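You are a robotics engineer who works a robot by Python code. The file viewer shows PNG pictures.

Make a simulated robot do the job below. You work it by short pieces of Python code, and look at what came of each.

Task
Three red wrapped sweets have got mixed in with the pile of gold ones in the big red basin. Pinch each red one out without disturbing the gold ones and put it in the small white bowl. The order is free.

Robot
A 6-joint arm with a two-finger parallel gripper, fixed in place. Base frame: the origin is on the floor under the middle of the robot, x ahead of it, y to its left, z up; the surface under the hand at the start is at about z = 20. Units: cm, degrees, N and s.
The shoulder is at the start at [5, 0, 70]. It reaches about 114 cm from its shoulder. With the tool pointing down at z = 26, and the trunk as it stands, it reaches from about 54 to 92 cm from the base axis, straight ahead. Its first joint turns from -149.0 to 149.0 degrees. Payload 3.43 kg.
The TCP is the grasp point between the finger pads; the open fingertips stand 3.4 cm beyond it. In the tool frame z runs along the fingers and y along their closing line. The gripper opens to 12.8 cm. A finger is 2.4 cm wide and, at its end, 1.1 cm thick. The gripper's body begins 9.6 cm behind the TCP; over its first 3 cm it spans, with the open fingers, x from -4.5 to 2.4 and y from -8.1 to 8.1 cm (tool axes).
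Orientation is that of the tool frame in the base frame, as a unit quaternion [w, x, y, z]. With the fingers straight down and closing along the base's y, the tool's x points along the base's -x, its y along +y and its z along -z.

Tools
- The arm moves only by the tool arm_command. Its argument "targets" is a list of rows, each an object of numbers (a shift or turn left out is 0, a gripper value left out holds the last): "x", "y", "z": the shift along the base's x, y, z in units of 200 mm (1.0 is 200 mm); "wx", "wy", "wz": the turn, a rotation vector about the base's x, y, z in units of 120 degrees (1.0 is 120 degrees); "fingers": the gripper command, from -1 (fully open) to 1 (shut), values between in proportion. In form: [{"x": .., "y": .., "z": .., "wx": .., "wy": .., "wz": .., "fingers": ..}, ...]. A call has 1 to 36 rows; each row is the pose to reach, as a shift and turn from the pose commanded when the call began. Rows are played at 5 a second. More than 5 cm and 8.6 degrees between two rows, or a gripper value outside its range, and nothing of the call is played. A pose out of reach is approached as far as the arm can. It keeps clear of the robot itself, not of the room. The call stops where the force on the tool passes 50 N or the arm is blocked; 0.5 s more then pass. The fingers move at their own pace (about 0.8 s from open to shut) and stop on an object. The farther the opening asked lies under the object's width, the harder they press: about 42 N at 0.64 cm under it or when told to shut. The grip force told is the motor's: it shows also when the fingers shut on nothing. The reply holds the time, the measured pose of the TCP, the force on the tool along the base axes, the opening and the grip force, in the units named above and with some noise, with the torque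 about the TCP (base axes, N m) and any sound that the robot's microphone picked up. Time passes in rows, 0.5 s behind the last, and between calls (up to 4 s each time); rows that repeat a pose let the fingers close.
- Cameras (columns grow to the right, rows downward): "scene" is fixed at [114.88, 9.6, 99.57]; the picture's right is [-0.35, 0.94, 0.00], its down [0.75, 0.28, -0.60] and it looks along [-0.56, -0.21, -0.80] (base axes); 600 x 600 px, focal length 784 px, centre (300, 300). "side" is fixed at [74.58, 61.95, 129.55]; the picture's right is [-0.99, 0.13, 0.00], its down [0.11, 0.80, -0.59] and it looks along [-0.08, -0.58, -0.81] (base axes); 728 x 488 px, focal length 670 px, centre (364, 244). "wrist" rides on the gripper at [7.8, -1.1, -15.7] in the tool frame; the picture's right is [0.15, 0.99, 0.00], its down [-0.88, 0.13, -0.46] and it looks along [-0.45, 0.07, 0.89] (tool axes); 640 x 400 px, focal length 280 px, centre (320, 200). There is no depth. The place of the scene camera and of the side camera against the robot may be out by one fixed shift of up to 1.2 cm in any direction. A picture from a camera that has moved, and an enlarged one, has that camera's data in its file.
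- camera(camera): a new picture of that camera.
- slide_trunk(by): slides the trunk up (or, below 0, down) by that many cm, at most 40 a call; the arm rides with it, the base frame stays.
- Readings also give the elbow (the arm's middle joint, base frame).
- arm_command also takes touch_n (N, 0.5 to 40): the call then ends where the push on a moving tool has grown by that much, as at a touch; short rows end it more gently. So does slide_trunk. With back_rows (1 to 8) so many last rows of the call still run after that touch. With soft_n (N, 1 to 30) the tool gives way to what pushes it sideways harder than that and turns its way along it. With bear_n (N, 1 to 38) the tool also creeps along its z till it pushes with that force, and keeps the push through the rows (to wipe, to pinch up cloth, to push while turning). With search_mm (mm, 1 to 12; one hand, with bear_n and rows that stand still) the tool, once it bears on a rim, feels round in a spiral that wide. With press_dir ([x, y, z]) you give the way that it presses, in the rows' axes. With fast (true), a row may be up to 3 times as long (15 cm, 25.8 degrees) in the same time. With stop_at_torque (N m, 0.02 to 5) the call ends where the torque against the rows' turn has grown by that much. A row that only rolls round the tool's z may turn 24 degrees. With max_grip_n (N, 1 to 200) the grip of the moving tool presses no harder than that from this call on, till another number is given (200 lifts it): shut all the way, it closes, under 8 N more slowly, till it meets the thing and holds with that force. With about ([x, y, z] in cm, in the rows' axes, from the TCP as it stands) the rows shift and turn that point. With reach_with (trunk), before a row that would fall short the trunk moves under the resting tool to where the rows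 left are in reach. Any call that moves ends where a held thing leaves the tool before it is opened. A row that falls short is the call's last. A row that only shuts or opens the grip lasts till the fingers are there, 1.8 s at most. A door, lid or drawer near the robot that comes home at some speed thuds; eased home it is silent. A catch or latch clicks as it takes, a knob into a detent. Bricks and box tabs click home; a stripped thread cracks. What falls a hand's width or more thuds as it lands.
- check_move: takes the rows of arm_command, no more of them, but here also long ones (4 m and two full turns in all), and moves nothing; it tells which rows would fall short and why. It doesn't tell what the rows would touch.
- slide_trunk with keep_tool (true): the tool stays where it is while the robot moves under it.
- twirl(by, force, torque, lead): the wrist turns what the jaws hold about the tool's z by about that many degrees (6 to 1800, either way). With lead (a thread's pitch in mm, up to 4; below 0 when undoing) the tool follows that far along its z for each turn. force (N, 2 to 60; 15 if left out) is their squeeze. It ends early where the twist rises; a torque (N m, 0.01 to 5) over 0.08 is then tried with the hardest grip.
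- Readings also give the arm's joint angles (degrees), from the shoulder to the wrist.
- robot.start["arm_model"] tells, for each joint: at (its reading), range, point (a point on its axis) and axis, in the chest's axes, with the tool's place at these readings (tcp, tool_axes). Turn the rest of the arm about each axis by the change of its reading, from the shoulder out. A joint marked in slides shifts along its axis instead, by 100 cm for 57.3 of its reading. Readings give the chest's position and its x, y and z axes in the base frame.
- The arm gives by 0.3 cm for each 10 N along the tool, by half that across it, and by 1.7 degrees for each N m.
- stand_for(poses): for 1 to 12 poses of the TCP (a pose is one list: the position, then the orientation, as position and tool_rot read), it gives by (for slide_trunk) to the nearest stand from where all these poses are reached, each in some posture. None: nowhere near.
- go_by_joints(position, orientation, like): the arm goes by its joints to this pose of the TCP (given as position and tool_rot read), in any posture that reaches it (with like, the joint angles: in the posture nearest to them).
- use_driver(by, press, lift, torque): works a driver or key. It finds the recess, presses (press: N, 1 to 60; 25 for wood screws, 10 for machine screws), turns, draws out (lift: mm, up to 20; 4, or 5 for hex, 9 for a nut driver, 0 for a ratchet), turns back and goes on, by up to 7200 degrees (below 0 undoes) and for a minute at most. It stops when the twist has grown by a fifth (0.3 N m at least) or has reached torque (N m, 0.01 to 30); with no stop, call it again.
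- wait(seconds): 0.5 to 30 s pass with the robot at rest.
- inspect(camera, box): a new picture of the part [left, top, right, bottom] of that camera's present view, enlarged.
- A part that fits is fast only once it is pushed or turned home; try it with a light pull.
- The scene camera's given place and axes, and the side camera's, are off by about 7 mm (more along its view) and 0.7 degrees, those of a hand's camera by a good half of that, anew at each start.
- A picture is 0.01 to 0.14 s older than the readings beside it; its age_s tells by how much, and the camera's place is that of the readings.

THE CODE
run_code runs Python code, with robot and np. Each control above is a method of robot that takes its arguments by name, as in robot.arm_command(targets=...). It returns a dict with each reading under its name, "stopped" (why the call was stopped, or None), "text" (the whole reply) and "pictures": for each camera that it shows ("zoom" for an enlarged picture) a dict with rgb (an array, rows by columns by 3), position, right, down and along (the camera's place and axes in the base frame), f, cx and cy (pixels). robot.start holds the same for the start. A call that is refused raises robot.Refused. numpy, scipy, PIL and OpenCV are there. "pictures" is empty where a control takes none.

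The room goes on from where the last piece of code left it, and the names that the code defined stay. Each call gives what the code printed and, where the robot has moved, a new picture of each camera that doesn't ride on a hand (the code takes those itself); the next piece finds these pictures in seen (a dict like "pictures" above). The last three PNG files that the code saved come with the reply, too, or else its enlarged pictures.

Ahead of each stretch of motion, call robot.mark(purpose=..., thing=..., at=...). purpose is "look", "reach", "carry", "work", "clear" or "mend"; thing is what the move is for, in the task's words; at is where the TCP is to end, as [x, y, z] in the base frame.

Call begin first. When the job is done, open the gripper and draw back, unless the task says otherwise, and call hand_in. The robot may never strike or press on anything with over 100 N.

Request:
begin()

```text
The code runs in /workdir/runs/start0.
time: 0.0
position: [62.42, -8.41, 55.56]
tool_rot: [0.0, 0.0, 1.0, 0.0]
ft_force: [-0.1, 0.1, 0.7]
moment: [-0.01, 0.01, -0.01]
width: 12.81
grip_force: 0.1
joint angles: [8.3, 99.8, 0.0, 4.0, 0.0, -99.8, -8.2]
elbow: [52.86, -6.93, 78.75]
trunk travel left (down, up): [-17.5, 53.5]
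chest position: [0.06, 0.02, 70.03]
chest axes: [[1.0, -0.0002, 0.0001], [0.0002, 1.0, 0.0], [-0.0001, 0.0, 1.0]]
at 0 s; pictures: scene, side
```

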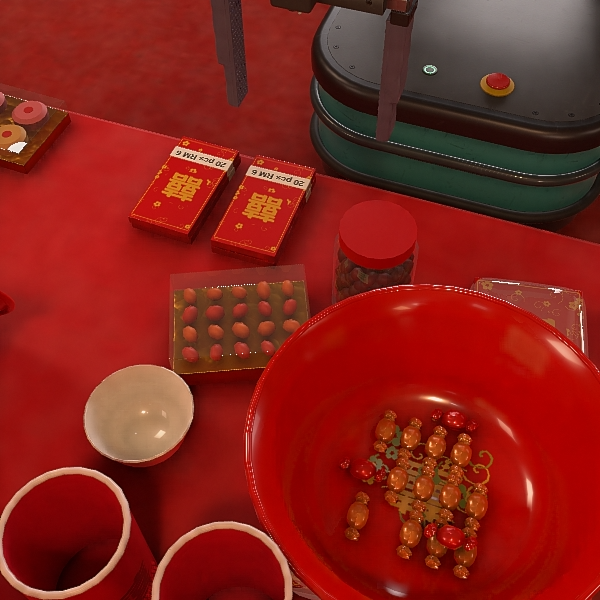

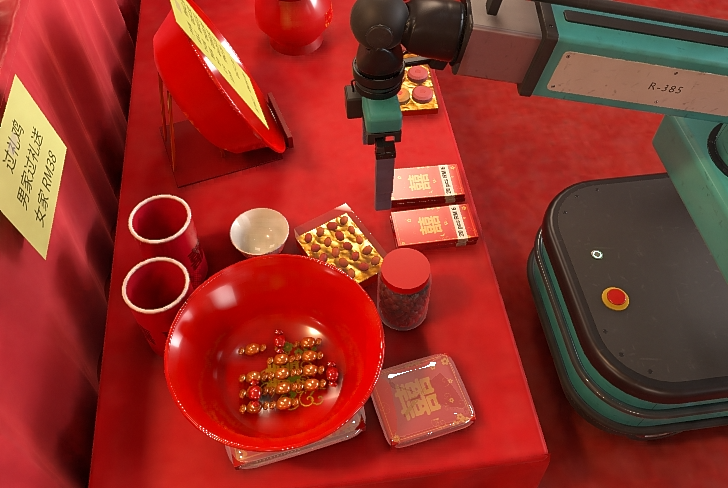

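```python
from PIL import Image
print(robot.start.keys())
print(robot.start['arm_model'])
for k,p in robot.start['pictures'].items():
    print(k,{a:(b if a!='rgb' else b.shape) for a,b in p.items()})
def sv(p,n): Image.fromarray(np.asarray(p['rgb']).astype(np.uint8)).save(n)
z1=robot.inspect(camera='scene',box=[320,395,510,585]); 
z2=robot.inspect(camera='side',box=[220,315,360,425])
w0=robot.camera(camera='wrist')
Z1=z1['pictures']['zoom'];Z2=z2['pictures']['zoom'];W0=w0['pictures']['wrist']
for p,n in((Z1,'a.png'),(Z2,'b.png'),(W0,'c.png')):
    sv(p,n);print({a:(b if a!='rgb' else b.shape) for a,b in p.items()})
```

```text
dict_keys(['stopped', 'text', 'time', 'position', 'tool_rot', 'ft_force', 'moment', 'width', 'grip_force', 'joint angles', 'elbow', 'trunk travel left (down, up)', 'chest position', 'chest axes', 'pictures', 'arm_model'])
{'at': [8.25, 99.81, 0.0, 4.02, 0.0, -99.81, -8.24], 'range': [[-147.0, 147.0], [38.0, 138.0], [0.0, 0.0], [0.0, 22.0], [-164.0, 164.0], [-115.0, 115.0], [-172.0, 172.0]], 'point': [[5.01, 0.0, -12.99], [5.01, 0.0, 0.01], [44.01, -5.66, 6.83], [52.81, -6.93, 8.36], [52.81, -6.93, 8.36], [62.56, -8.35, 10.07], [62.56, -8.35, 3.57]], 'axis': [[-0.0001, 0.0, -1.0], [-0.1435, -0.9897, 0.0], [0.0, 0.0, 0.0], [0.9752, -0.1414, 0.1703], [0.9752, -0.1414, 0.1703], [-0.1435, -0.9896, 0.0], [-0.0001, 0.0, -1.0]], 'slides': [False, False, False, True, False, False, False], 'tcp': [62.56, -8.35, -14.53], 'tool_axes': [[-1.0, 0.0002, 0.0001], [0.0002, 1.0, 0.0], [-0.0001, 0.0, -1.0]]}
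scene {'position': array([114.88,   9.6 ,  99.57]), 'right': array([-0.3469,  0.9379,  0.    ]), 'down': array([ 0.7506,  0.2776, -0.5996]), 'along': array([-0.5624, -0.208 , -0.8003]), 'f': 784.4, 'cx': 300.0, 'cy': 300.0, 'age_s': 0.042, 'rgb': (600, 600, 3)}
wrist {'position': array([54.65, -9.41, 71.15]), 'right': array([-1.451e-01,  9.894e-01, -3.000e-04]), 'down': array([0.8798, 0.1292, 0.4573]), 'along': array([ 0.4525,  0.0661, -0.8893]), 'f': 279.7, 'cx': 320.0, 'cy': 200.0, 'age_s': 0.019, 'rgb': (400, 640, 3)}
side {'position': array([ 74.58,  61.95, 129.55]), 'right': array([-0.9913,  0.1313,  0.    ]), 'down': array([ 0.1064,  0.8032, -0.5861]), 'along': array([-0.077 , -0.581 , -0.8102]), 'f': 670.4, 'cx': 364.0, 'cy': 244.0, 'age_s': 0.029, 'rgb': (488, 728, 3)}
{'position': array([114.88,   9.6 ,  99.57]), 'right': array([-0.3469,  0.9379,  0.    ]), 'down': array([ 0.7506,  0.2776, -0.5996]), 'along': array([-0.5624, -0.208 , -0.8003]), 'f': 2477.0, 'cx': -63.2, 'cy': -300.0, 'age_s': 0.042, 'rgb': (600, 600, 3)}
{'position': array([ 74.58,  61.95, 129.55]), 'right': array([-0.9913,  0.1313,  0.    ]), 'down': array([ 0.1064,  0.8032, -0.5861]), 'along': array([-0.077 , -0.581 , -0.8102]), 'f': 2974.1, 'cx': 692.3, 'cy': -315.0, 'age_s': 0.029, 'rgb': (488, 728, 3)}
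{'position': array([54.65, -9.41, 71.15]), 'right': array([-1.451e-01,  9.894e-01, -3.000e-04]), 'down': array([0.8798, 0.1292, 0.4573]), 'along': array([ 0.4525,  0.0661, -0.8893]), 'f': 279.7, 'cx': 320.0, 'cy': 200.0, 'age_s': 0.019, 'rgb': (400, 640, 3)}
at 0 s; pictures: a.png, b.png, c.png
```

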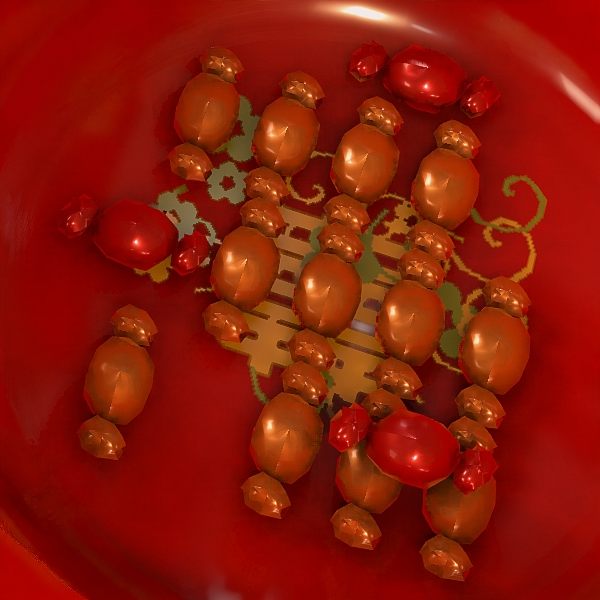

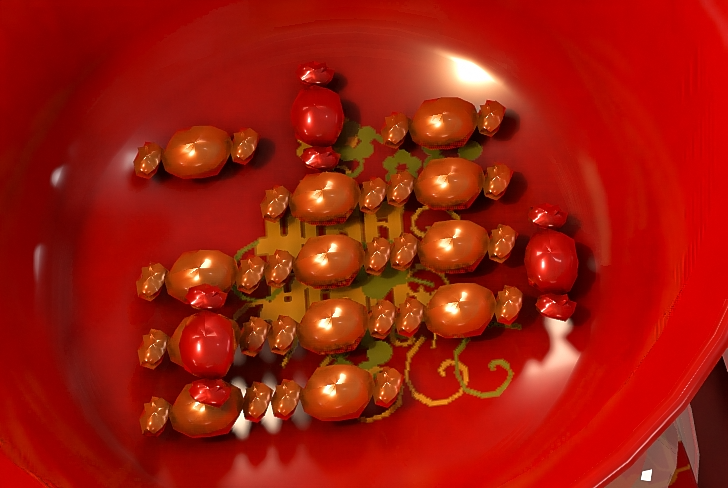

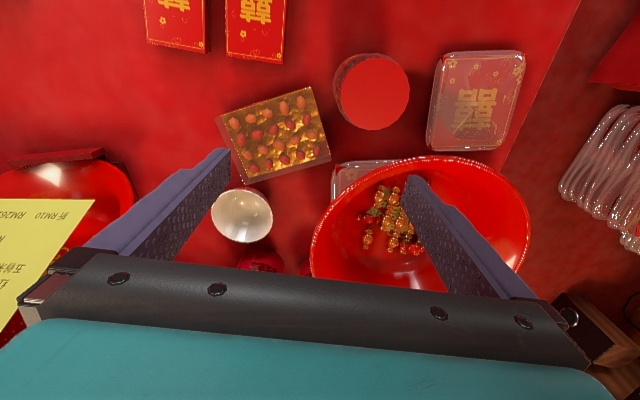

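```python
def ray(p,uv):
    d=np.array(p['along'])+np.array(p['right'])*(uv[0]-p['cx'])/p['f']+np.array(p['down'])*(uv[1]-p['cy'])/p['f']
    return np.array(p['position'],float),d/np.linalg.norm(d)
def tri(*obs):
    A=np.zeros((3,3));b=np.zeros(3);rs=[]
    for p,uv in obs:
        o,d=ray(p,uv);M=np.eye(3)-np.outer(d,d);A+=M;b+=M@o;rs.append((o,M))
    x=np.linalg.solve(A,b)
    return x,[round(float(np.linalg.norm(M@(x-o))),2) for o,M in rs]
def proj(p,x):
    v=np.array(x,float)-p['position'];z=v@p['along']
    return np.stack([p['cx']+p['f']*(v@p['right'])/z,p['cy']+p['f']*(v@p['down'])/z],-1)
def onz(p,uv,z):
    o,d=ray(p,uv);return o+d*(z-o[2])/d[2]
np.set_printoptions(precision=2,suppress=True)
pts={'A':((424,77),(551,262)),'Ae1':((367,61),(548,215)),'Ae2':((480,97),(555,306)),
'B':((135,234),(317,116)),'Be1':((77,215),(315,73)),'Be2':((191,253),(320,157)),
'C':((413,449),(207,345)),'Ce1':((350,427),(206,296)),'Ce2':((475,470),(210,391)),
'g0':((119,380),(197,152)),'g1':((207,112),(443,123)),'g2':((286,137),(449,184)),'g3':((365,163),(454,247)),'g4':((445,188),(460,310)),
'g5':((245,267),(325,198)),'g6':((328,293),(329,262)),'g7':((411,322),(333,326)),'g8':((494,348),(338,393)),'g9':((286,437),(201,277))}
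for k,(a,b) in pts.items(): print(k,*tri((Z1,a),(Z2,b)))
S=robot.start['pictures']
z3=robot.inspect(camera='scene',box=[70,345,210,485])['pictures']['zoom']
z4=robot.inspect(camera='side',box=[200,190,320,270])['pictures']['zoom']
z5=robot.inspect(camera='wrist',box=[320,165,480,265])['pictures']['zoom']
sv(z3,'a.png');sv(z4,'b.png');sv(z5,'c.png')
```

```text
A [72.75 12.06 25.07] [1.27, 1.27]
Ae1 [72.71 10.07 24.94] [1.21, 1.21]
Ae2 [72.81 13.95 25.1 ] [1.21, 1.21]
B [81.32  4.58 24.78] [1.17, 1.17]
Be1 [81.31  2.61 24.72] [1.17, 1.17]
Be2 [81.31  6.45 24.81] [1.14, 1.14]
C [85.76 14.54 26.41] [1.09, 1.09]
Ce1 [85.74 12.59 26.42] [1.08, 1.08]
Ce2 [85.72 16.4  26.43] [1.06, 1.06]
g0 [86.08  5.54 24.64] [1.13, 1.13]
g1 [76.41  5.56 24.91] [1.21, 1.21]
g2 [76.38  8.26 24.93] [1.2, 1.2]
g3 [76.4  10.95 24.93] [1.21, 1.21]
g4 [76.38 13.61 24.98] [1.19, 1.19]
g5 [81.2   8.22 24.82] [1.17, 1.17]
g6 [81.18 10.96 24.87] [1.18, 1.18]
g7 [81.19 13.64 24.88] [1.15, 1.15]
g8 [81.14 16.3  24.86] [1.18, 1.18]
g9 [86.07 10.92 24.7 ] [1.14, 1.14]
at 0 s; pictures: a.png, b.png, c.png
```

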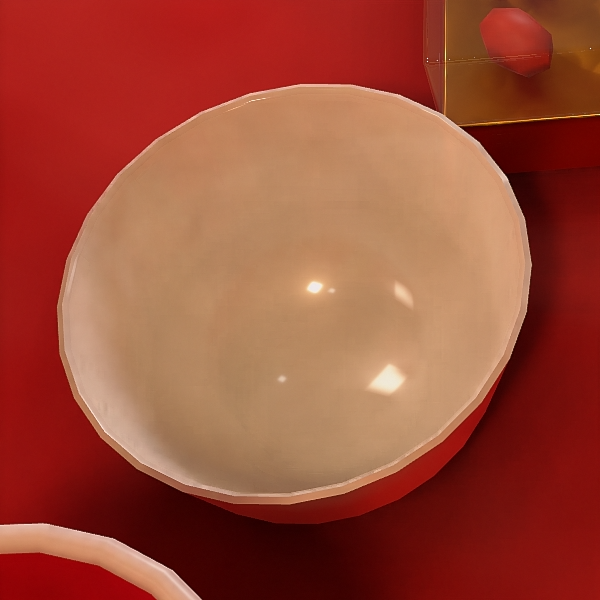

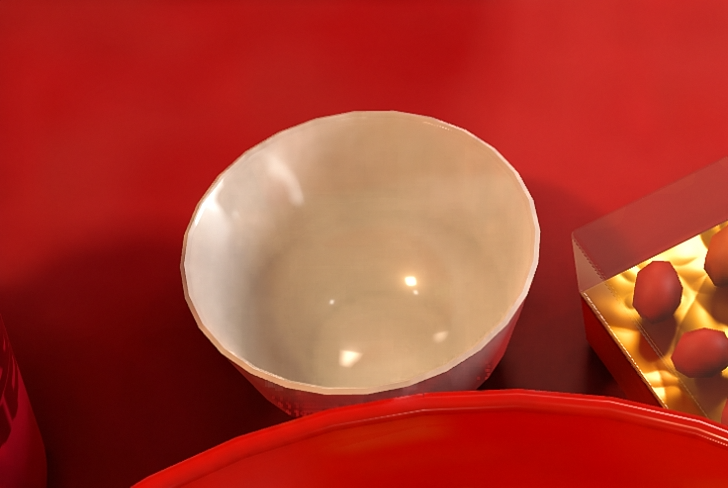

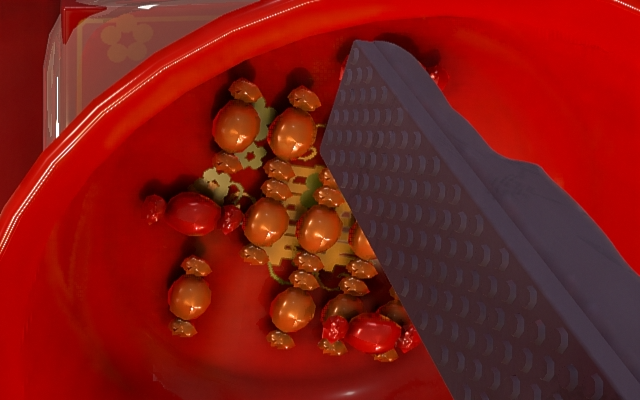

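```python
f1=robot.inspect(camera='scene',box=[200,0,430,160])['pictures']['zoom']
f2=robot.inspect(camera='side',box=[320,90,450,220])['pictures']['zoom']
f3=robot.inspect(camera='wrist',box=[170,110,470,300])['pictures']['zoom']
for p,n in((f1,'a.png'),(f2,'b.png'),(f3,'c.png')):
    sv(p,n);print({a:(b if a!='rgb' else b.shape) for a,b in p.items()})
    for sy in(-1,1):
        for sx in(-1,1):
            for t in(0,1.1):
                print(sy,sx,t,proj(p,[62.42+sx*1.2,-8.41+sy*(6.4+t),55.56-3.4]))
```

```text
{'position': array([114.88,   9.6 ,  99.57]), 'right': array([-0.35,  0.94,  0.  ]), 'down': array([ 0.75,  0.28, -0.6 ]), 'along': array([-0.56, -0.21, -0.8 ]), 'f': 2046.3, 'cx': 260.9, 'cy': 782.6, 'age_s': 0.042, 'rgb': (600, 600, 3)}
-1 -1 0 [141.26 261.89]
-1 -1 1.1 [112.88 255.  ]
-1 1 0 [115.3  303.41]
-1 1 1.1 [ 86.48 296.26]
1 -1 0 [485.03 345.32]
1 -1 1.1 [515.78 352.78]
1 1 0 [464.78 390.07]
1 1 1.1 [496.07 397.82]
{'position': array([ 74.58,  61.95, 129.55]), 'right': array([-0.99,  0.13,  0.  ]), 'down': array([ 0.11,  0.8 , -0.59]), 'along': array([-0.08, -0.58, -0.81]), 'f': 2516.5, 'cx': 285.2, 'cy': 578.1, 'age_s': 0.029, 'rgb': (488, 728, 3)}
-1 -1 0 [358.73 166.53]
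-1 -1 1.1 [354.96 148.54]
-1 1 0 [303.49 171.77]
-1 1 1.1 [300.04 153.72]
1 -1 0 [406.07 392.63]
1 -1 1.1 [410.46 413.62]
1 1 0 [346.84 398.67]
1 1 1.1 [350.87 419.74]
{'position': array([54.65, -9.41, 71.15]), 'right': array([-0.15,  0.99, -0.  ]), 'down': array([0.88, 0.13, 0.46]), 'along': array([ 0.45,  0.07, -0.89]), 'f': 588.8, 'cx': 320.0, 'cy': 189.5, 'age_s': 0.019, 'rgb': (400, 640, 3)}
-1 -1 0 [130.1   80.77]
-1 -1 1.1 [96.41 76.06]
-1 1 0 [130.16 146.89]
-1 1 1.1 [ 98.25 142.66]
1 -1 0 [504.42 133.14]
1 -1 1.1 [535.14 137.44]
1 1 0 [485.51 194.  ]
1 1 1.1 [514.75 197.87]
at 0 s; pictures: a.png, b.png, c.png
```

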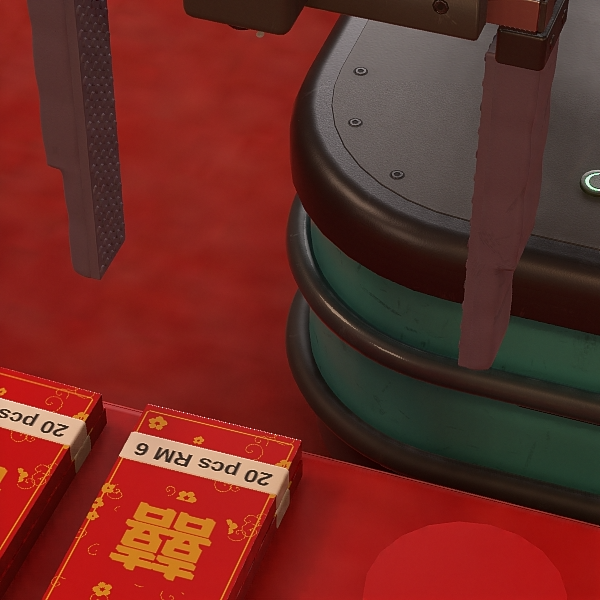

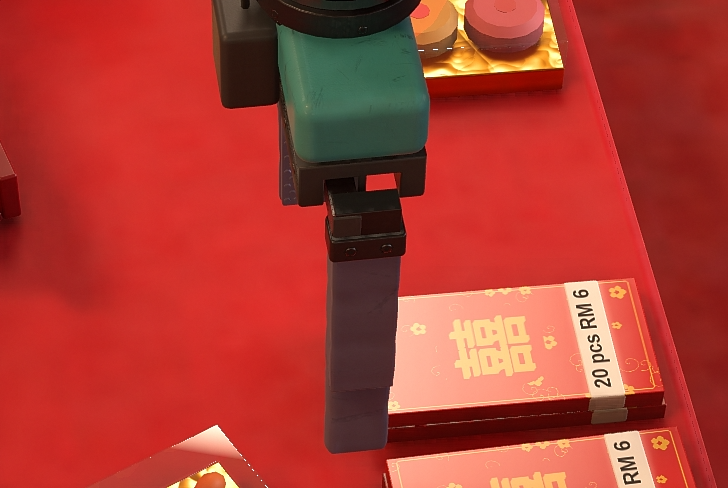

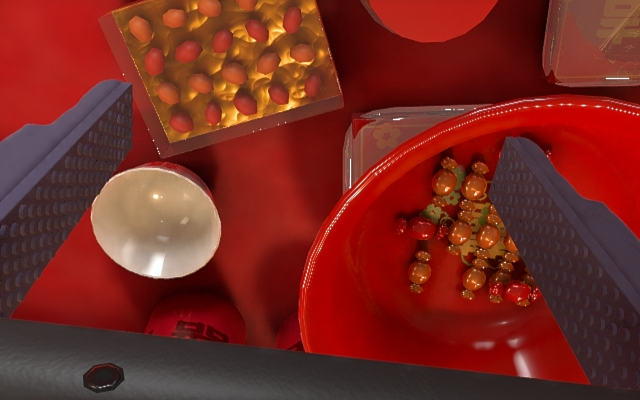

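```python
def zoom(c,box): return robot.inspect(camera=c,box=[int(b) for b in box])['pictures']['zoom']
t1=zoom('wrist',[180,130,276,190]);t2=zoom('wrist',[365,160,461,220])
im=np.vstack([t1['rgb'],t2['rgb']]);Image.fromarray(im).save('a.png')
t3=zoom('wrist',[130,0,350,190]); t4=zoom('scene',[115,120,335,400]); t5=zoom('side',[285,150,495,290])
Image.fromarray(np.vstack([np.pad(t3['rgb'],((0,0),(0,88),(0,0))),t5['rgb']])).save('b.png');sv(t4,'c.png')
for p in(t1,t2):
    print(p['f'],p['cx'],p['cy'])
    for sy in(-1,1):
        for sx in(-1,1):
            print(sy,sx,proj(p,[62.42+sx*1.2,-8.41+sy*(6.4),55.56-3.4]))
```

```text
1864.6 933.3 466.7
-1 -1 [331.93 122.39]
-1 1 [332.11 331.77]
1 -1 [1517.33  288.23]
1 1 [1457.45  480.94]
1864.6 -300.0 266.7
-1 -1 [-901.37  -77.61]
-1 1 [-901.19  131.77]
1 -1 [284.03  88.23]
1 1 [224.15 280.94]
at 0 s; pictures: a.png, b.png, c.png
```

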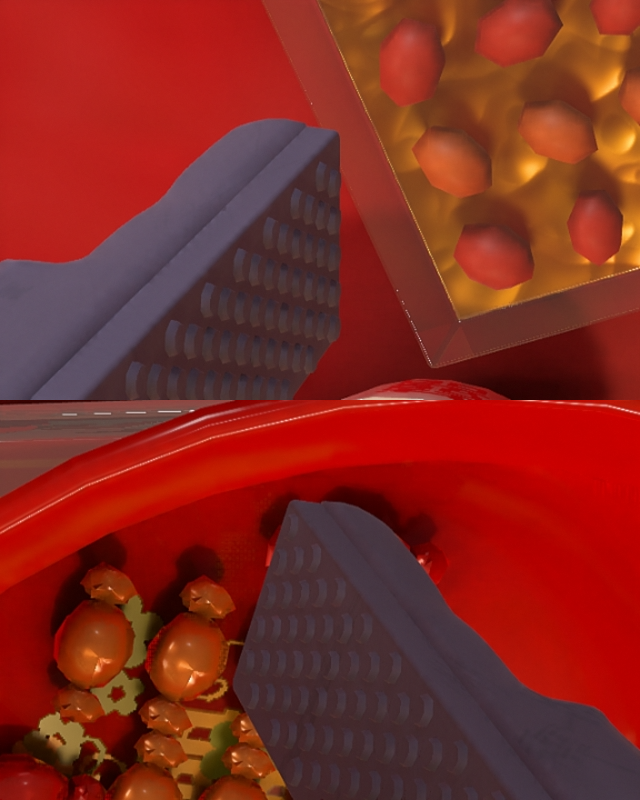

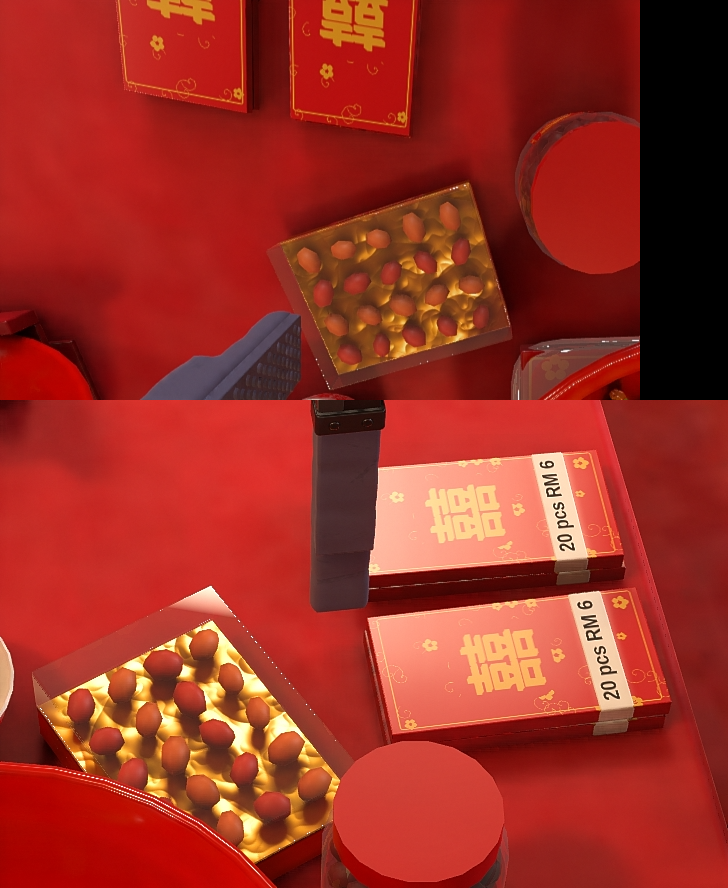

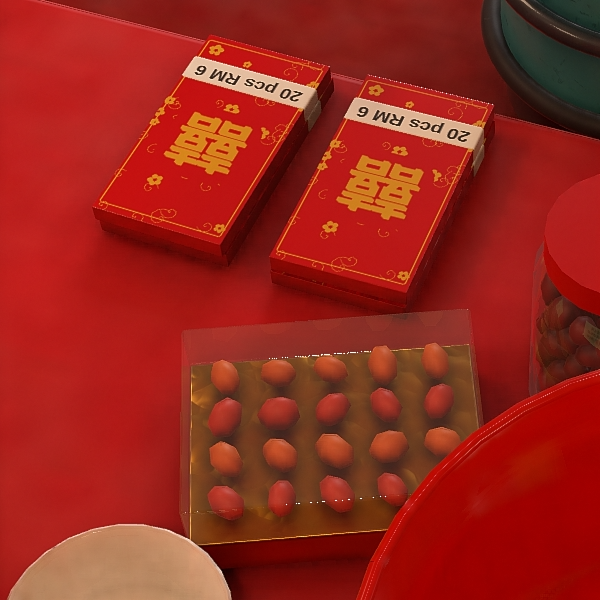

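```python
from scipy.optimize import least_squares
from scipy.spatial.transform import Rotation as Rot
def corr(p,c):
    # c: shift (camera axes), rotation (camera axes)
    M=np.array([p['right'],p['down'],p['along']]).T
    M2=M@Rot.from_rotvec(np.radians(c[3:6])).as_matrix()
    q=dict(p);q['position']=np.array(p['position'])+M@c[:3];q['right'],q['down'],q['along']=M2.T
    return q
OBS=[]  # cam, pic, name, uv, sigma(px)
for k,(a,b) in pts.items(): OBS+= [(0,Z1,k,a,2),(1,Z2,k,b,2)]
for k,uv in {'B':(193,214),'Be1':(153,209),'Be2':(231,219),'g0':(189,297),'g1':(236,126),'g2':(292,134),'g5':(266,221),'g6':(319,228),'g9':(292,310),'C':(373,333),'Ce1':(335,328)}.items(): OBS.append((2,z5,k,uv,1.5))
L={'fl1':((154,181),(397,97),(157,44)),'fl2':((330,227),(430,245),(327,71)),'fl3':((403,275),(397,327),(402,117)),
'e00':((225,376),(203,245),(308,260)),'e10':((225,416),(162,264),(323,293)),'e20':((225,458),(122,284),(336,323)),'e30':((226,502),(81,305),(349,353)),
'e01':((278,373),(230,278),(343,250)),'e02':((330,369),(258,313),(377,238)),'e03':((382,363),(286,348),(413,227)),'e04':((435,360),(315,384),(449,216)),'e13':((385,404),(272,406),(425,261))}
for k,(a,b,c) in L.items(): OBS+=[(0,t4,k,a,1.5),(1,t5,k,b,1.5),(2,t3,k,c,1.2)]
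P0=np.array([62.42,-8.41,55.56])
KN={}
def kn(name,sx,sy,t=0): KN[name]=P0+[sx*1.2,sy*(6.4+t),-3.4]
kn('f--',-1,-1);kn('f+-',1,-1);kn('f-+',-1,1);kn('f++',1,1);kn('o-+',-1,1,1.0);kn('o++',1,1,1.0)
OBS+=[(2,t1,'f--',(339,130),4),(2,t1,'f+-',(339,337),4),(2,t2,'f-+',(290,100),4),(2,t2,'f++',(233,286),4),
(0,f1,'f--',(126,240),3),(0,f1,'f+-',(101,280),3),(0,f1,'f++',(458,366),3),(0,f1,'o++',(488,372),3),
(1,f2,'o-+',(387,448),3),(1,f2,'o++',(326,454),3)]
def bundle(OBS,x0=None):
    names=sorted({o[2] for o in OBS if o[2] not in KN})
    init=[]
    for n in names:
        init.append(tri(*[(o[1],o[3]) for o in OBS if o[2]==n])[0])
    Ms=[np.array([S[c]['right'],S[c]['down'],S[c]['along']]).T for c in('scene','side')]
    def res(x):
        C=x[:18].reshape(3,6);sh=x[18:21];X=dict(zip(names,x[21:].reshape(-1,3)));X.update(KN)
        r=[];cache={}
        for c,p,n,uv,s in OBS:
            if id(p) not in cache: cache[id(p)]=corr(p,C[c])
            r+=list((proj(cache[id(p)],X[n])-uv)/s)
        for i in(0,1):
            r+=list((C[i,:3]-Ms[i].T@sh)/[.4,.4,.7])+list(C[i,3:]/.45)
        r+=list(C[2,:3]/.25)+list(C[2,3:]/.25)+list(sh/.6)
        return np.array(r)
    s=least_squares(res,np.r_[np.zeros(21),np.ravel(init)])
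    cov=np.linalg.inv(s.jac.T@s.jac);sd=np.sqrt(np.diag(cov))
    return s.x[:18].reshape(3,6),dict(zip(names,s.x[21:].reshape(-1,3))),dict(zip(names,sd[21:].reshape(-1,3))),s
CC,X,SD,s=bundle(OBS)
print(CC,s.x[18:21],np.sqrt(np.mean(s.fun**2)))
for k in X: print(k,X[k],SD[k])
for i,o in enumerate(OBS):
    if abs(s.fun[2*i:2*i+2]).max()>1.3: print(o[0],o[2],s.fun[2*i:2*i+2])
def circ(obs,x0):
    def r(x): return [np.linalg.norm(onz(p,uv,x[2])[:2]-x[:2])-x[3] for p,uvs in obs for uv in uvs]
    q=least_squares(r,x0);return q.x,np.abs(q.fun).max()
print('bowl',circ([(corr(z3,CC[0]),[(58,310),(90,213),(200,117),(330,84),(440,113),(507,178),(531,260),(500,378),(400,470),(270,504),(150,480),(80,405)]),(corr(z4,CC[1]),[(181,265),(217,177),(300,124),(380,110),(470,135),(540,230),(515,315),(440,377),(350,394),(260,375),(200,325)])],[83,-15,26,5]))
print('basin',circ([(corr(S['scene'],CC[0]),[(245,450),(262,375),(310,320),(370,291),(425,284),(500,299),(560,333),(598,372),(258,515),(300,580)]),(corr(S['side'],CC[1]),[(164,360),(185,300),(230,264),(280,254),(340,272),(375,310),(385,350),(365,405),(320,440),(270,451),(215,438),(178,403)])],[82,10,36,17]))
```

```text
[[ 0.21 -0.35  1.11 -0.71 -0.01  0.63]
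 [ 0.58 -0.32  0.07  0.64  0.21 -0.16]
 [-0.1  -0.02 -0.    0.16  0.08 -0.05]] [-0.54 -0.12 -0.09] 1.5195276274730547
A [72.26 11.25 24.53] [0.13 0.14 0.25]
Ae1 [72.22  9.28 24.44] [0.13 0.13 0.25]
Ae2 [72.34 13.15 24.55] [0.13 0.14 0.25]
B [80.83  3.81 24.51] [0.14 0.12 0.22]
Be1 [80.83  1.85 24.5 ] [0.13 0.11 0.22]
Be2 [80.84  5.68 24.52] [0.14 0.12 0.22]
C [85.32 13.73 26.11] [0.15 0.14 0.23]
Ce1 [85.3  11.79 26.12] [0.15 0.13 0.22]
Ce2 [85.31 15.59 26.12] [0.16 0.15 0.25]
e00 [ 66.46 -22.08  24.09] [0.11 0.14 0.25]
e01 [ 65.25 -19.4   24.13] [0.11 0.13 0.24]
e02 [ 63.97 -16.83  24.  ] [0.11 0.12 0.24]
e03 [ 62.72 -14.16  24.12] [0.11 0.11 0.24]
e04 [ 61.49 -11.49  24.09] [0.11 0.11 0.24]
e10 [ 68.96 -20.91  24.15] [0.12 0.13 0.24]
e13 [ 64.44 -12.83  22.18] [0.11 0.12 0.25]
e20 [ 71.38 -19.83  24.03] [0.12 0.13 0.24]
e30 [ 73.86 -18.65  23.99] [0.12 0.13 0.24]
fl1 [ 53.34 -32.99  22.84] [0.14 0.2  0.32]
fl2 [ 53.26 -21.28  22.85] [0.12 0.14 0.29]
fl3 [ 55.64 -15.74  22.91] [0.12 0.12 0.27]
g0 [85.62  4.75 24.46] [0.15 0.12 0.23]
g1 [75.89  4.76 24.49] [0.12 0.11 0.22]
g2 [75.9   7.45 24.49] [0.13 0.12 0.22]
g3 [75.93 10.15 24.48] [0.14 0.13 0.25]
g4 [75.93 12.8  24.5 ] [0.14 0.14 0.25]
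g5 [80.72  7.43 24.47] [0.14 0.12 0.22]
g6 [80.71 10.13 24.47] [0.14 0.13 0.23]
g7 [80.75 12.82 24.49] [0.15 0.14 0.26]
g8 [80.71 15.48 24.43] [0.15 0.15 0.26]
g9 [85.63 10.1  24.46] [0.15 0.13 0.23]
1 fl1 [-0.74  1.88]
0 fl3 [-0.98  1.42]
1 fl3 [ 5.47 -0.91]
2 fl3 [-0.26  3.79]
0 e13 [6.08 6.15]
1 e13 [ -8.64 -10.41]
2 e13 [  4.12 -10.99]
bowl (array([ 83.23, -19.95,  26.1 ,   5.73]), np.float64(0.1480544971754414))
basin (array([80.82, 10.12, 35.51, 17.19]), np.float64(0.3862133036671018))
at 0 s; pictures: none, as the robot has not moved
```

```python
OBS=[o for o in OBS if o[2] not in('e13','fl3')]
CC,X,SD,s=bundle(OBS)
print(CC,s.x[18:21],np.sqrt(np.mean(s.fun**2)))
for k in X:
    if k[0] in 'ABCg':print(k,X[k],SD[k])
rows=[]
ZZ={}
for k in 'ABC':
    r=[]
    for i,c in enumerate(('scene','side')):
        u=proj(corr(S[c],CC[i]),X[k])
        h=(50,50) if i==0 else (45,30)
        p=zoom(c,[u[0]-h[0],u[1]-h[1],u[0]+h[0],u[1]+h[1]]);ZZ[k,i]=p
        print(k,c,p['f'],p['f']/np.linalg.norm(X[k]-p['position']))
        r.append(np.pad(p['rgb'],((0,600-p['rgb'].shape[0]),(0,0),(0,0))))
    Image.fromarray(np.hstack(r)).save(k+'.png')
```

```text
[[ 0.22 -0.19  1.13 -0.58 -0.03  0.63]
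 [ 0.54 -0.53  0.38  0.52  0.24 -0.04]
 [-0.09 -0.03 -0.01  0.13  0.03 -0.05]] [-0.49 -0.21 -0.15] 0.3496053198434225
A [72.26 11.22 24.56] [0.13 0.14 0.25]
Ae1 [72.21  9.25 24.47] [0.13 0.13 0.25]
Ae2 [72.34 13.11 24.59] [0.13 0.14 0.25]
B [80.82  3.79 24.55] [0.14 0.12 0.22]
Be1 [80.81  1.83 24.53] [0.13 0.11 0.22]
Be2 [80.82  5.65 24.56] [0.14 0.12 0.22]
C [85.31 13.69 26.16] [0.15 0.14 0.23]
Ce1 [85.29 11.74 26.17] [0.15 0.13 0.23]
Ce2 [85.3  15.54 26.16] [0.16 0.15 0.25]
g0 [85.6   4.72 24.5 ] [0.15 0.12 0.23]
g1 [75.88  4.73 24.52] [0.12 0.11 0.22]
g2 [75.89  7.43 24.53] [0.13 0.12 0.22]
g3 [75.92 10.11 24.51] [0.14 0.13 0.25]
g4 [75.92 12.76 24.53] [0.14 0.14 0.25]
g5 [80.71  7.4  24.52] [0.14 0.12 0.23]
g6 [80.7  10.09 24.51] [0.14 0.13 0.23]
g7 [80.74 12.78 24.53] [0.15 0.14 0.26]
g8 [80.7  15.43 24.47] [0.15 0.15 0.26]
g9 [85.62 10.06 24.51] [0.16 0.13 0.24]
A scene 4706.4 54.544486843537385
A side 5422.7 46.498304430237994
B scene 4706.4 56.978417428014254
B side 5422.7 45.11406302335716
C scene 4706.4 59.3873163451726
C side 5422.7 47.315984851172146
at 0 s; pictures: A.png, B.png, C.png
```

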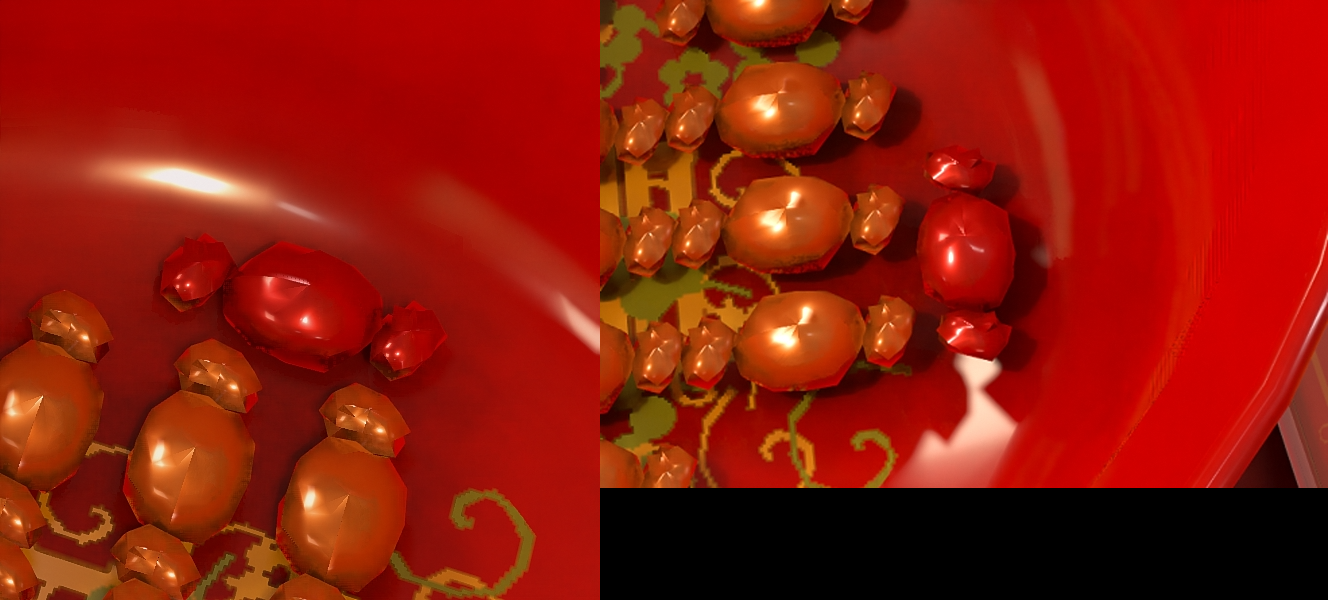

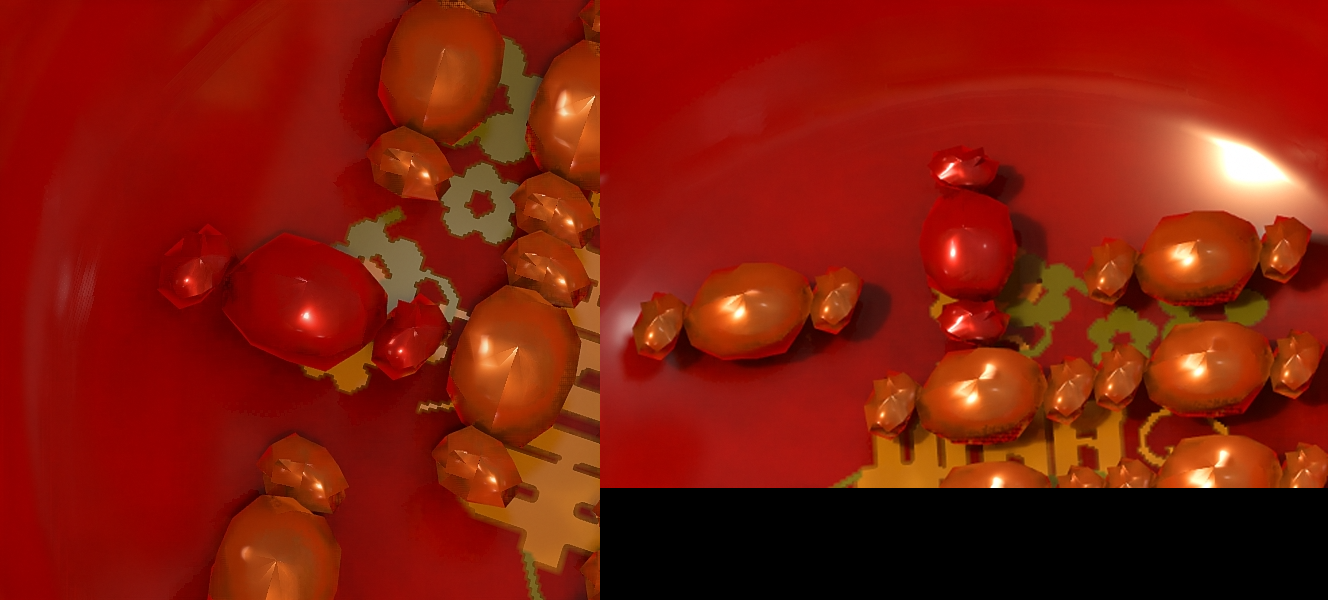

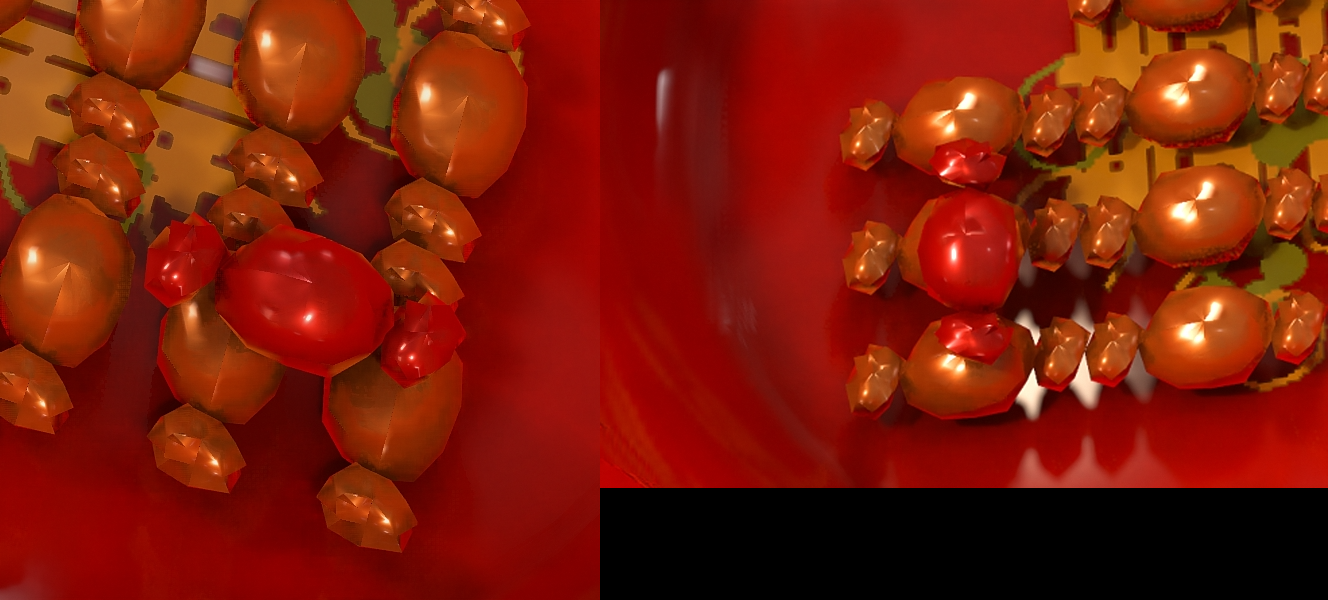

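```python
Sc=corr(S['scene'],CC[0]);Sd=corr(S['side'],CC[1])
print('cup1',circ([(Sc,[(0,520),(30,481),(75,467),(115,483),(131,520),(115,570),(70,597),(10,590)]),(Sd,[(128,222),(140,201),(165,194),(191,213),(183,233),(155,244)])],[97,-17,35,5]))
print('cup2',circ([(Sc,[(152,590),(170,547),(222,521),(270,538),(293,585)]),(Sd,[(122,290),(135,266),(162,257),(190,280),(180,302),(150,314)])],[97,-5,35,5]))
print('bowl',circ([(corr(z3,CC[0]),[(58,310),(90,213),(200,117),(330,84),(440,113),(507,178),(531,260),(500,378),(400,470),(270,504),(150,480),(80,405)]),(corr(z4,CC[1]),[(181,265),(217,177),(300,124),(380,110),(470,135),(540,230),(515,315),(440,377),(350,394),(260,375),(200,325)])],[83,-15,26,5]))
print('jar',circ([(Sc,[(339,230),(355,207),(380,200),(408,211),(417,232),(403,254),(377,261),(350,251)]),(Sd,[(381,270),(390,252),(406,248),(425,257),(430,272),(420,287),(405,291)])],[62,0,33,4]))
import cv2
def ring(p,c,r,z,im,col):
    t=np.linspace(0,2*np.pi,90);u=proj(p,np.c_[c[0]+r*np.cos(t),c[1]+r*np.sin(t),0*t+z])
    for q in u: cv2.circle(im,(int(round(q[0])),int(round(q[1]))),1,col,-1)
b1=zoom('scene',[270,340,570,600]);b2=zoom('side',[160,245,400,460])
ims=[]
for p,c in((b1,0),(b2,1)):
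    im=np.ascontiguousarray(p['rgb']).copy();q=corr(p,CC[c])
    ring(q,(80.75,10.1),10,23.7,im,(0,255,0));ims.append(np.pad(im,((0,600-im.shape[0]),(0,0),(0,0))))
Image.fromarray(np.hstack(ims)).save('a.png')
ims=[]
wb=zoom('wrist',[180,175,300,250])
for p,c in((z3,0),(z4,1),(wb,2)):
    im=np.ascontiguousarray(p['rgb']).copy();q=corr(p,CC[c])
    ring(q,(83.22,-19.95),2.5,20.8,im,(0,255,0));ring(q,(83.22,-19.95),4.3,22.5,im,(0,0,255));ims.append(np.pad(im,((0,600-im.shape[0]),(0,0),(0,0))))
Image.fromarray(np.hstack(ims)).save('b.png')
```

```text
cup1 (array([ 99.57, -16.5 ,  36.92,   5.55]), np.float64(0.24098984715201688))
cup2 (array([99.5 , -2.57, 36.78,  5.51]), np.float64(0.10188682445727348))
bowl (array([ 83.15, -20.02,  25.96,   5.73]), np.float64(0.11435635554567103))
jar (array([57.84, -2.08, 34.22,  4.33]), np.float64(0.22145104528328918))
at 0 s; pictures: a.png, b.png
```

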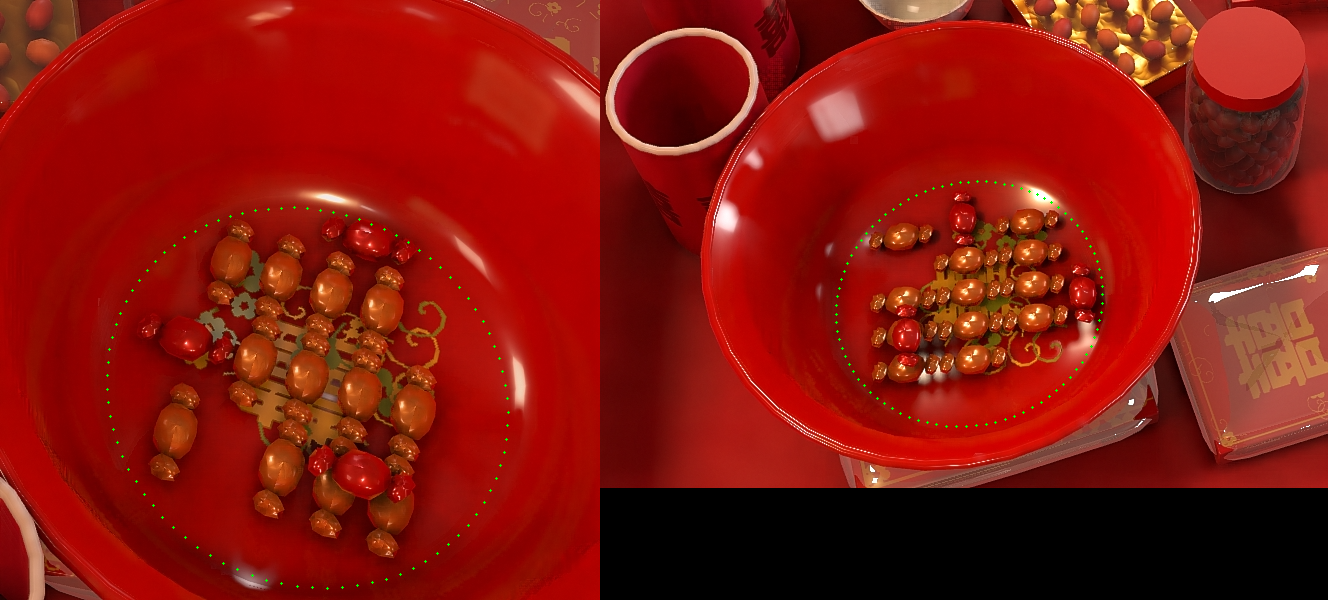

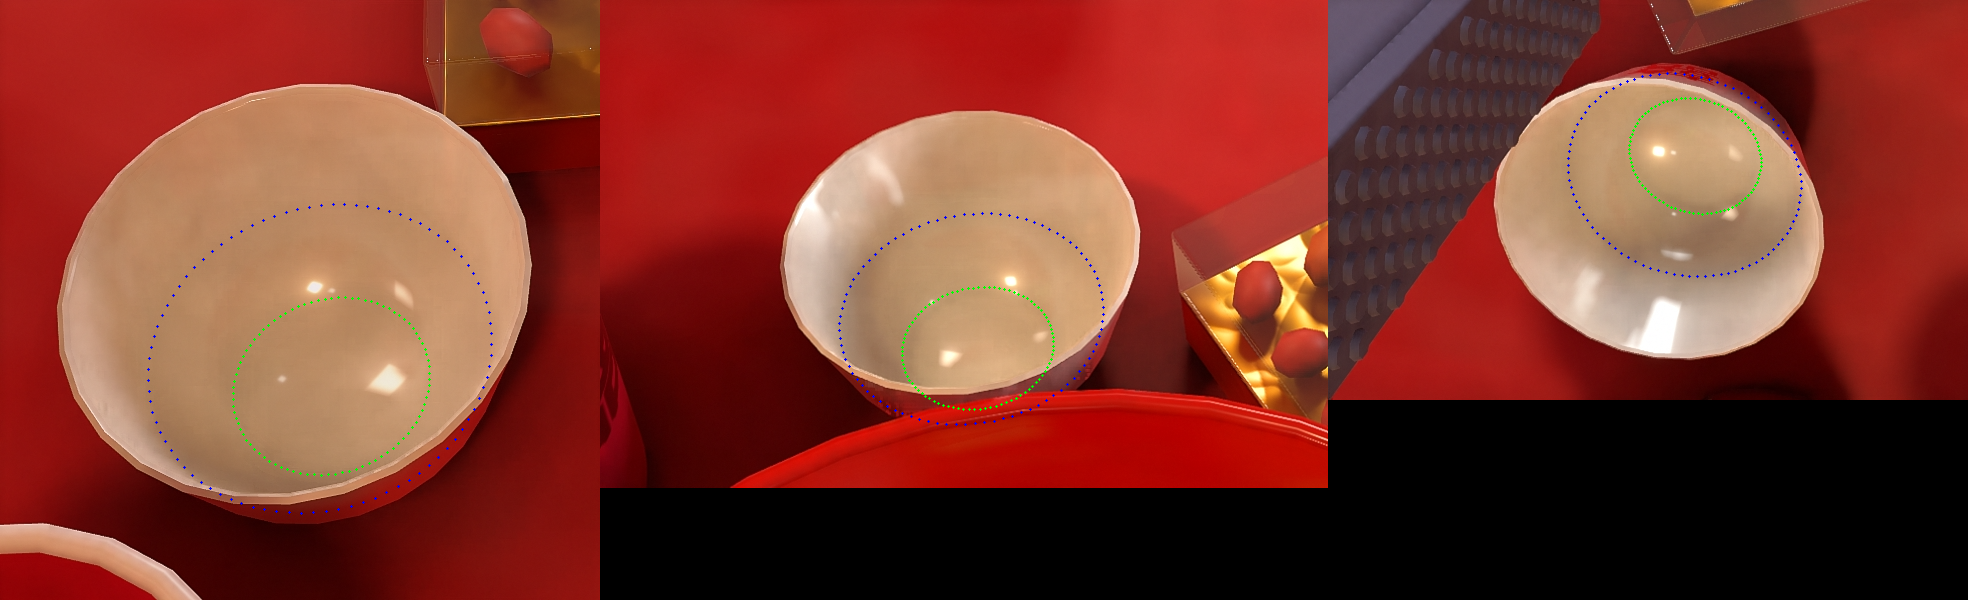

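```python
R0=Rot.from_quat([0,1,0,0])  # x,y,z,w : fingers down, closing along y
def qR(q): return Rot.from_quat([q[1],q[2],q[3],q[0]])
def ori(yaw=0,lean=(0,0,0)): return Rot.from_rotvec(np.radians(lean))*Rot.from_euler('z',yaw,degrees=True)*R0
def fv(w): return float(np.clip(1-2*w/12.8,-1,1))
def tcp(tip,R): return np.array(tip,float)-3.4*R.apply([0,0,1])
CMD={'p':np.array(robot.start['position'],float),'R':R0,'w':12.8}
def bez(P,t):
    P=[np.array(p,float) for p in P];n=len(P)-1
    from math import comb
    return sum(comb(n,i)*((1-t)**(n-i)*t**i)[:,None]*P[i] for i in range(n+1))
def plan(ctrl,R1=None,w1=None,step=3.8,rwin=(0,1),wwin=(0,1),nmin=2):
    R1=CMD['R'] if R1 is None else R1
    C=bez([CMD['p']]+list(ctrl),np.linspace(0,1,600));sl=np.r_[0,np.cumsum(np.linalg.norm(np.diff(C,axis=0),axis=1))]
    rv=(R1*CMD['R'].inv()).as_rotvec()
    for n in range(nmin,37):
        t=np.linspace(0,1,400);v=np.minimum(1,np.minimum(t,1-t)/.25+.06);u=np.cumsum(v);u=(u-u[0])/(u[-1]-u[0])
        u=np.interp(np.arange(n+1)/n,t,u)
        P=np.stack([np.interp(u*sl[-1],sl,C[:,i]) for i in range(3)],1)
        a=np.clip((u-rwin[0])/(rwin[1]-rwin[0]),0,1)
        if np.linalg.norm(np.diff(P,axis=0),axis=1).max()<=step and np.degrees(np.diff(a).max()*np.linalg.norm(rv))<=8.2: break
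    b=np.clip((u-wwin[0])/(wwin[1]-wwin[0]),0,1)
    return [(P[i],Rot.from_rotvec(rv*a[i])*CMD['R'],None if w1 is None else CMD['w']+(w1-CMD['w'])*b[i]) for i in range(1,n+1)]
def rows(pl):
    out=[]
    for p,R,w in pl:
        d=(p-CMD['p'])/20;r=np.degrees((R*CMD['R'].inv()).as_rotvec())/120
        o=dict(zip(('x','y','z','wx','wy','wz'),map(float,np.r_[d,r])))
        if w is not None:o['fingers']=fv(w)
        out.append(o)
    return out
def clear(pl):
    t=np.linspace(0,2*np.pi,180);out={}
    rims={'basin':(80.75,10.1,35.5,17.2),'cup1':(99.6,-16.5,36.9,5.6),'cup2':(99.5,-2.6,36.8,5.6),'bowl':(83.15,-20,26,5.7),'jar':(57.8,-2.1,34.2,4.4)}
    Q=[]
    for p,R,w in pl:
        w=max(CMD['w'],2) if w is None else w
        L=[(sx*1.2,sy*(w/2+(1.1 if z>0 else 2.3)),z) for sx in(-1,1) for sy in(-1,1) for z in np.arange(-9.6,3.5,1)]+[(x,y,z) for x in(-4.5,2.4) for y in(-8.1,-4,0,4,8.1) for z in(-9.6,-12.6)]+[(10,y,-13) for y in(-4,0,3)]
        Q.append(p+R.apply(L))
    Q=np.vstack(Q)
    for k,(x,y,z,r) in rims.items(): out[k]=round(float(np.hypot(np.hypot(Q[:,0]-x,Q[:,1]-y)-r,Q[:,2]-z).min()),1)
    return out
def go(pl,**kw):
    r=robot.arm_command(targets=rows(pl),**kw)
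    if r['stopped']: CMD['p']=np.array(r['position'],float);CMD['R']=qR(r['tool_rot'])
    else: CMD['p'],CMD['R']=pl[-1][0],pl[-1][1]
    ws=[w for _,_,w in pl if w is not None]
    if ws: CMD['w']=ws[-1]
    print(r['text']);print('cmd',CMD['p'],'tip',np.array(r['position'])+3.4*qR(r['tool_rot']).apply([0,0,1]),list(r['pictures']))
    return r
RA=ori(-2,(0,8,0));tipA=np.array([71.85,11.18,24.2]);gA=tcp(tipA,RA);up=np.array([0,0,1.])
pl=plan([[70,6,54],gA+[2,0,20],gA+3.2*up],RA,5.8,rwin=(0,.8),wwin=(0,.6))
print(len(pl),clear(pl));print(robot.check_move(targets=rows(pl))['text'])
def quat(R): q=R.as_quat();return [float(q[3]),*map(float,q[:3])]
print(robot.stand_for(poses=[[*map(float,gA),*quat(RA)],[85.3,13.7,29,*quat(ori(90))],[85.3,13.7,29,*quat(ori(-90))],[80.8,3,27.5,*quat(ori(90))],[84.5,-20,25,*quat(ori(90))],[85.3,13.7,45,*quat(ori(90))],[84.5,-20,45,*quat(ori(90))]])['text'])
```

```text
13 {'basin': 6.3, 'cup1': 23.7, 'cup2': 17.0, 'bowl': 22.5, 'jar': 11.3}
every row is in reach
by: -10.0
at 0 s; pictures: scene, side
```

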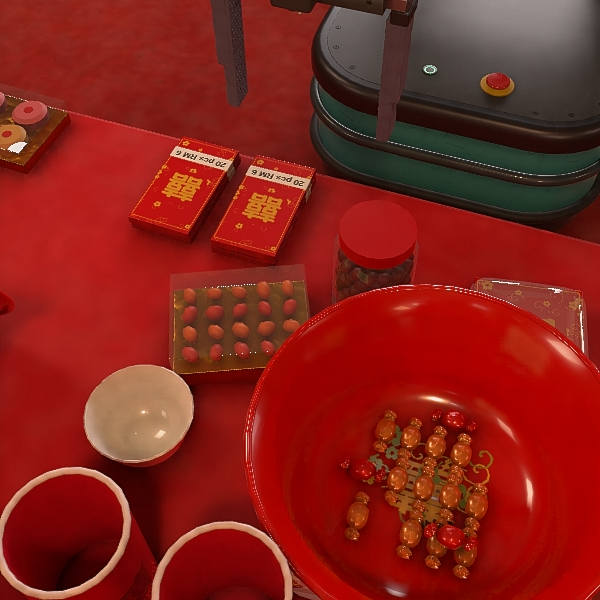

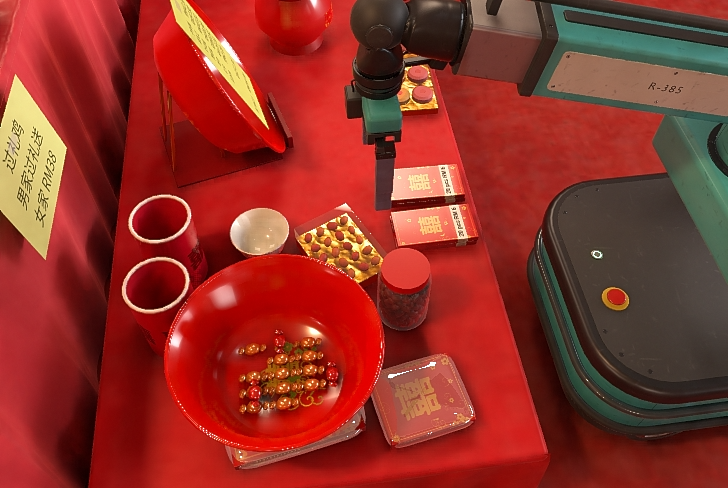

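```python
for p,R in [(gA,RA),([85.3,13.7,29],ori(90)),([85.3,13.7,29],ori(-90)),([80.8,3,27.5],ori(90)),([83.15,-20,25],ori(0)),([84.5,-20,25],ori(90)),([84,-20,26],ori(90)),([83.15,-20,26],ori(-90)),([85.3,13.7,45],ori(90)),([84.5,-20,45],ori(90))]:
    print(p,robot.stand_for(poses=[[*map(float,p),*quat(R)]])['text'],'|',robot.check_move(targets=rows([(np.array(p,float),R,None)]))['text'])
```

```text
[72.32 11.18 27.57] by: -10.0 | every row is in reach
[85.3, 13.7, 29] by: -10.0 | every row is in reach
[85.3, 13.7, 29] by: -10.0 | every row is in reach
[80.8, 3, 27.5] by: -10.0 | every row is in reach
[83.15, -20, 25] by: -10.0 | every row is in reach
[84.5, -20, 25] by: -10.0 | every row is in reach
[84, -20, 26] by: -10.0 | every row is in reach
[83.15, -20, 26] by: -10.0 | every row is in reach
[85.3, 13.7, 45] by: 0.0 | every row is in reach
[84.5, -20, 45] by: 0.0 | every row is in reach
at 0 s; pictures: scene, side
```

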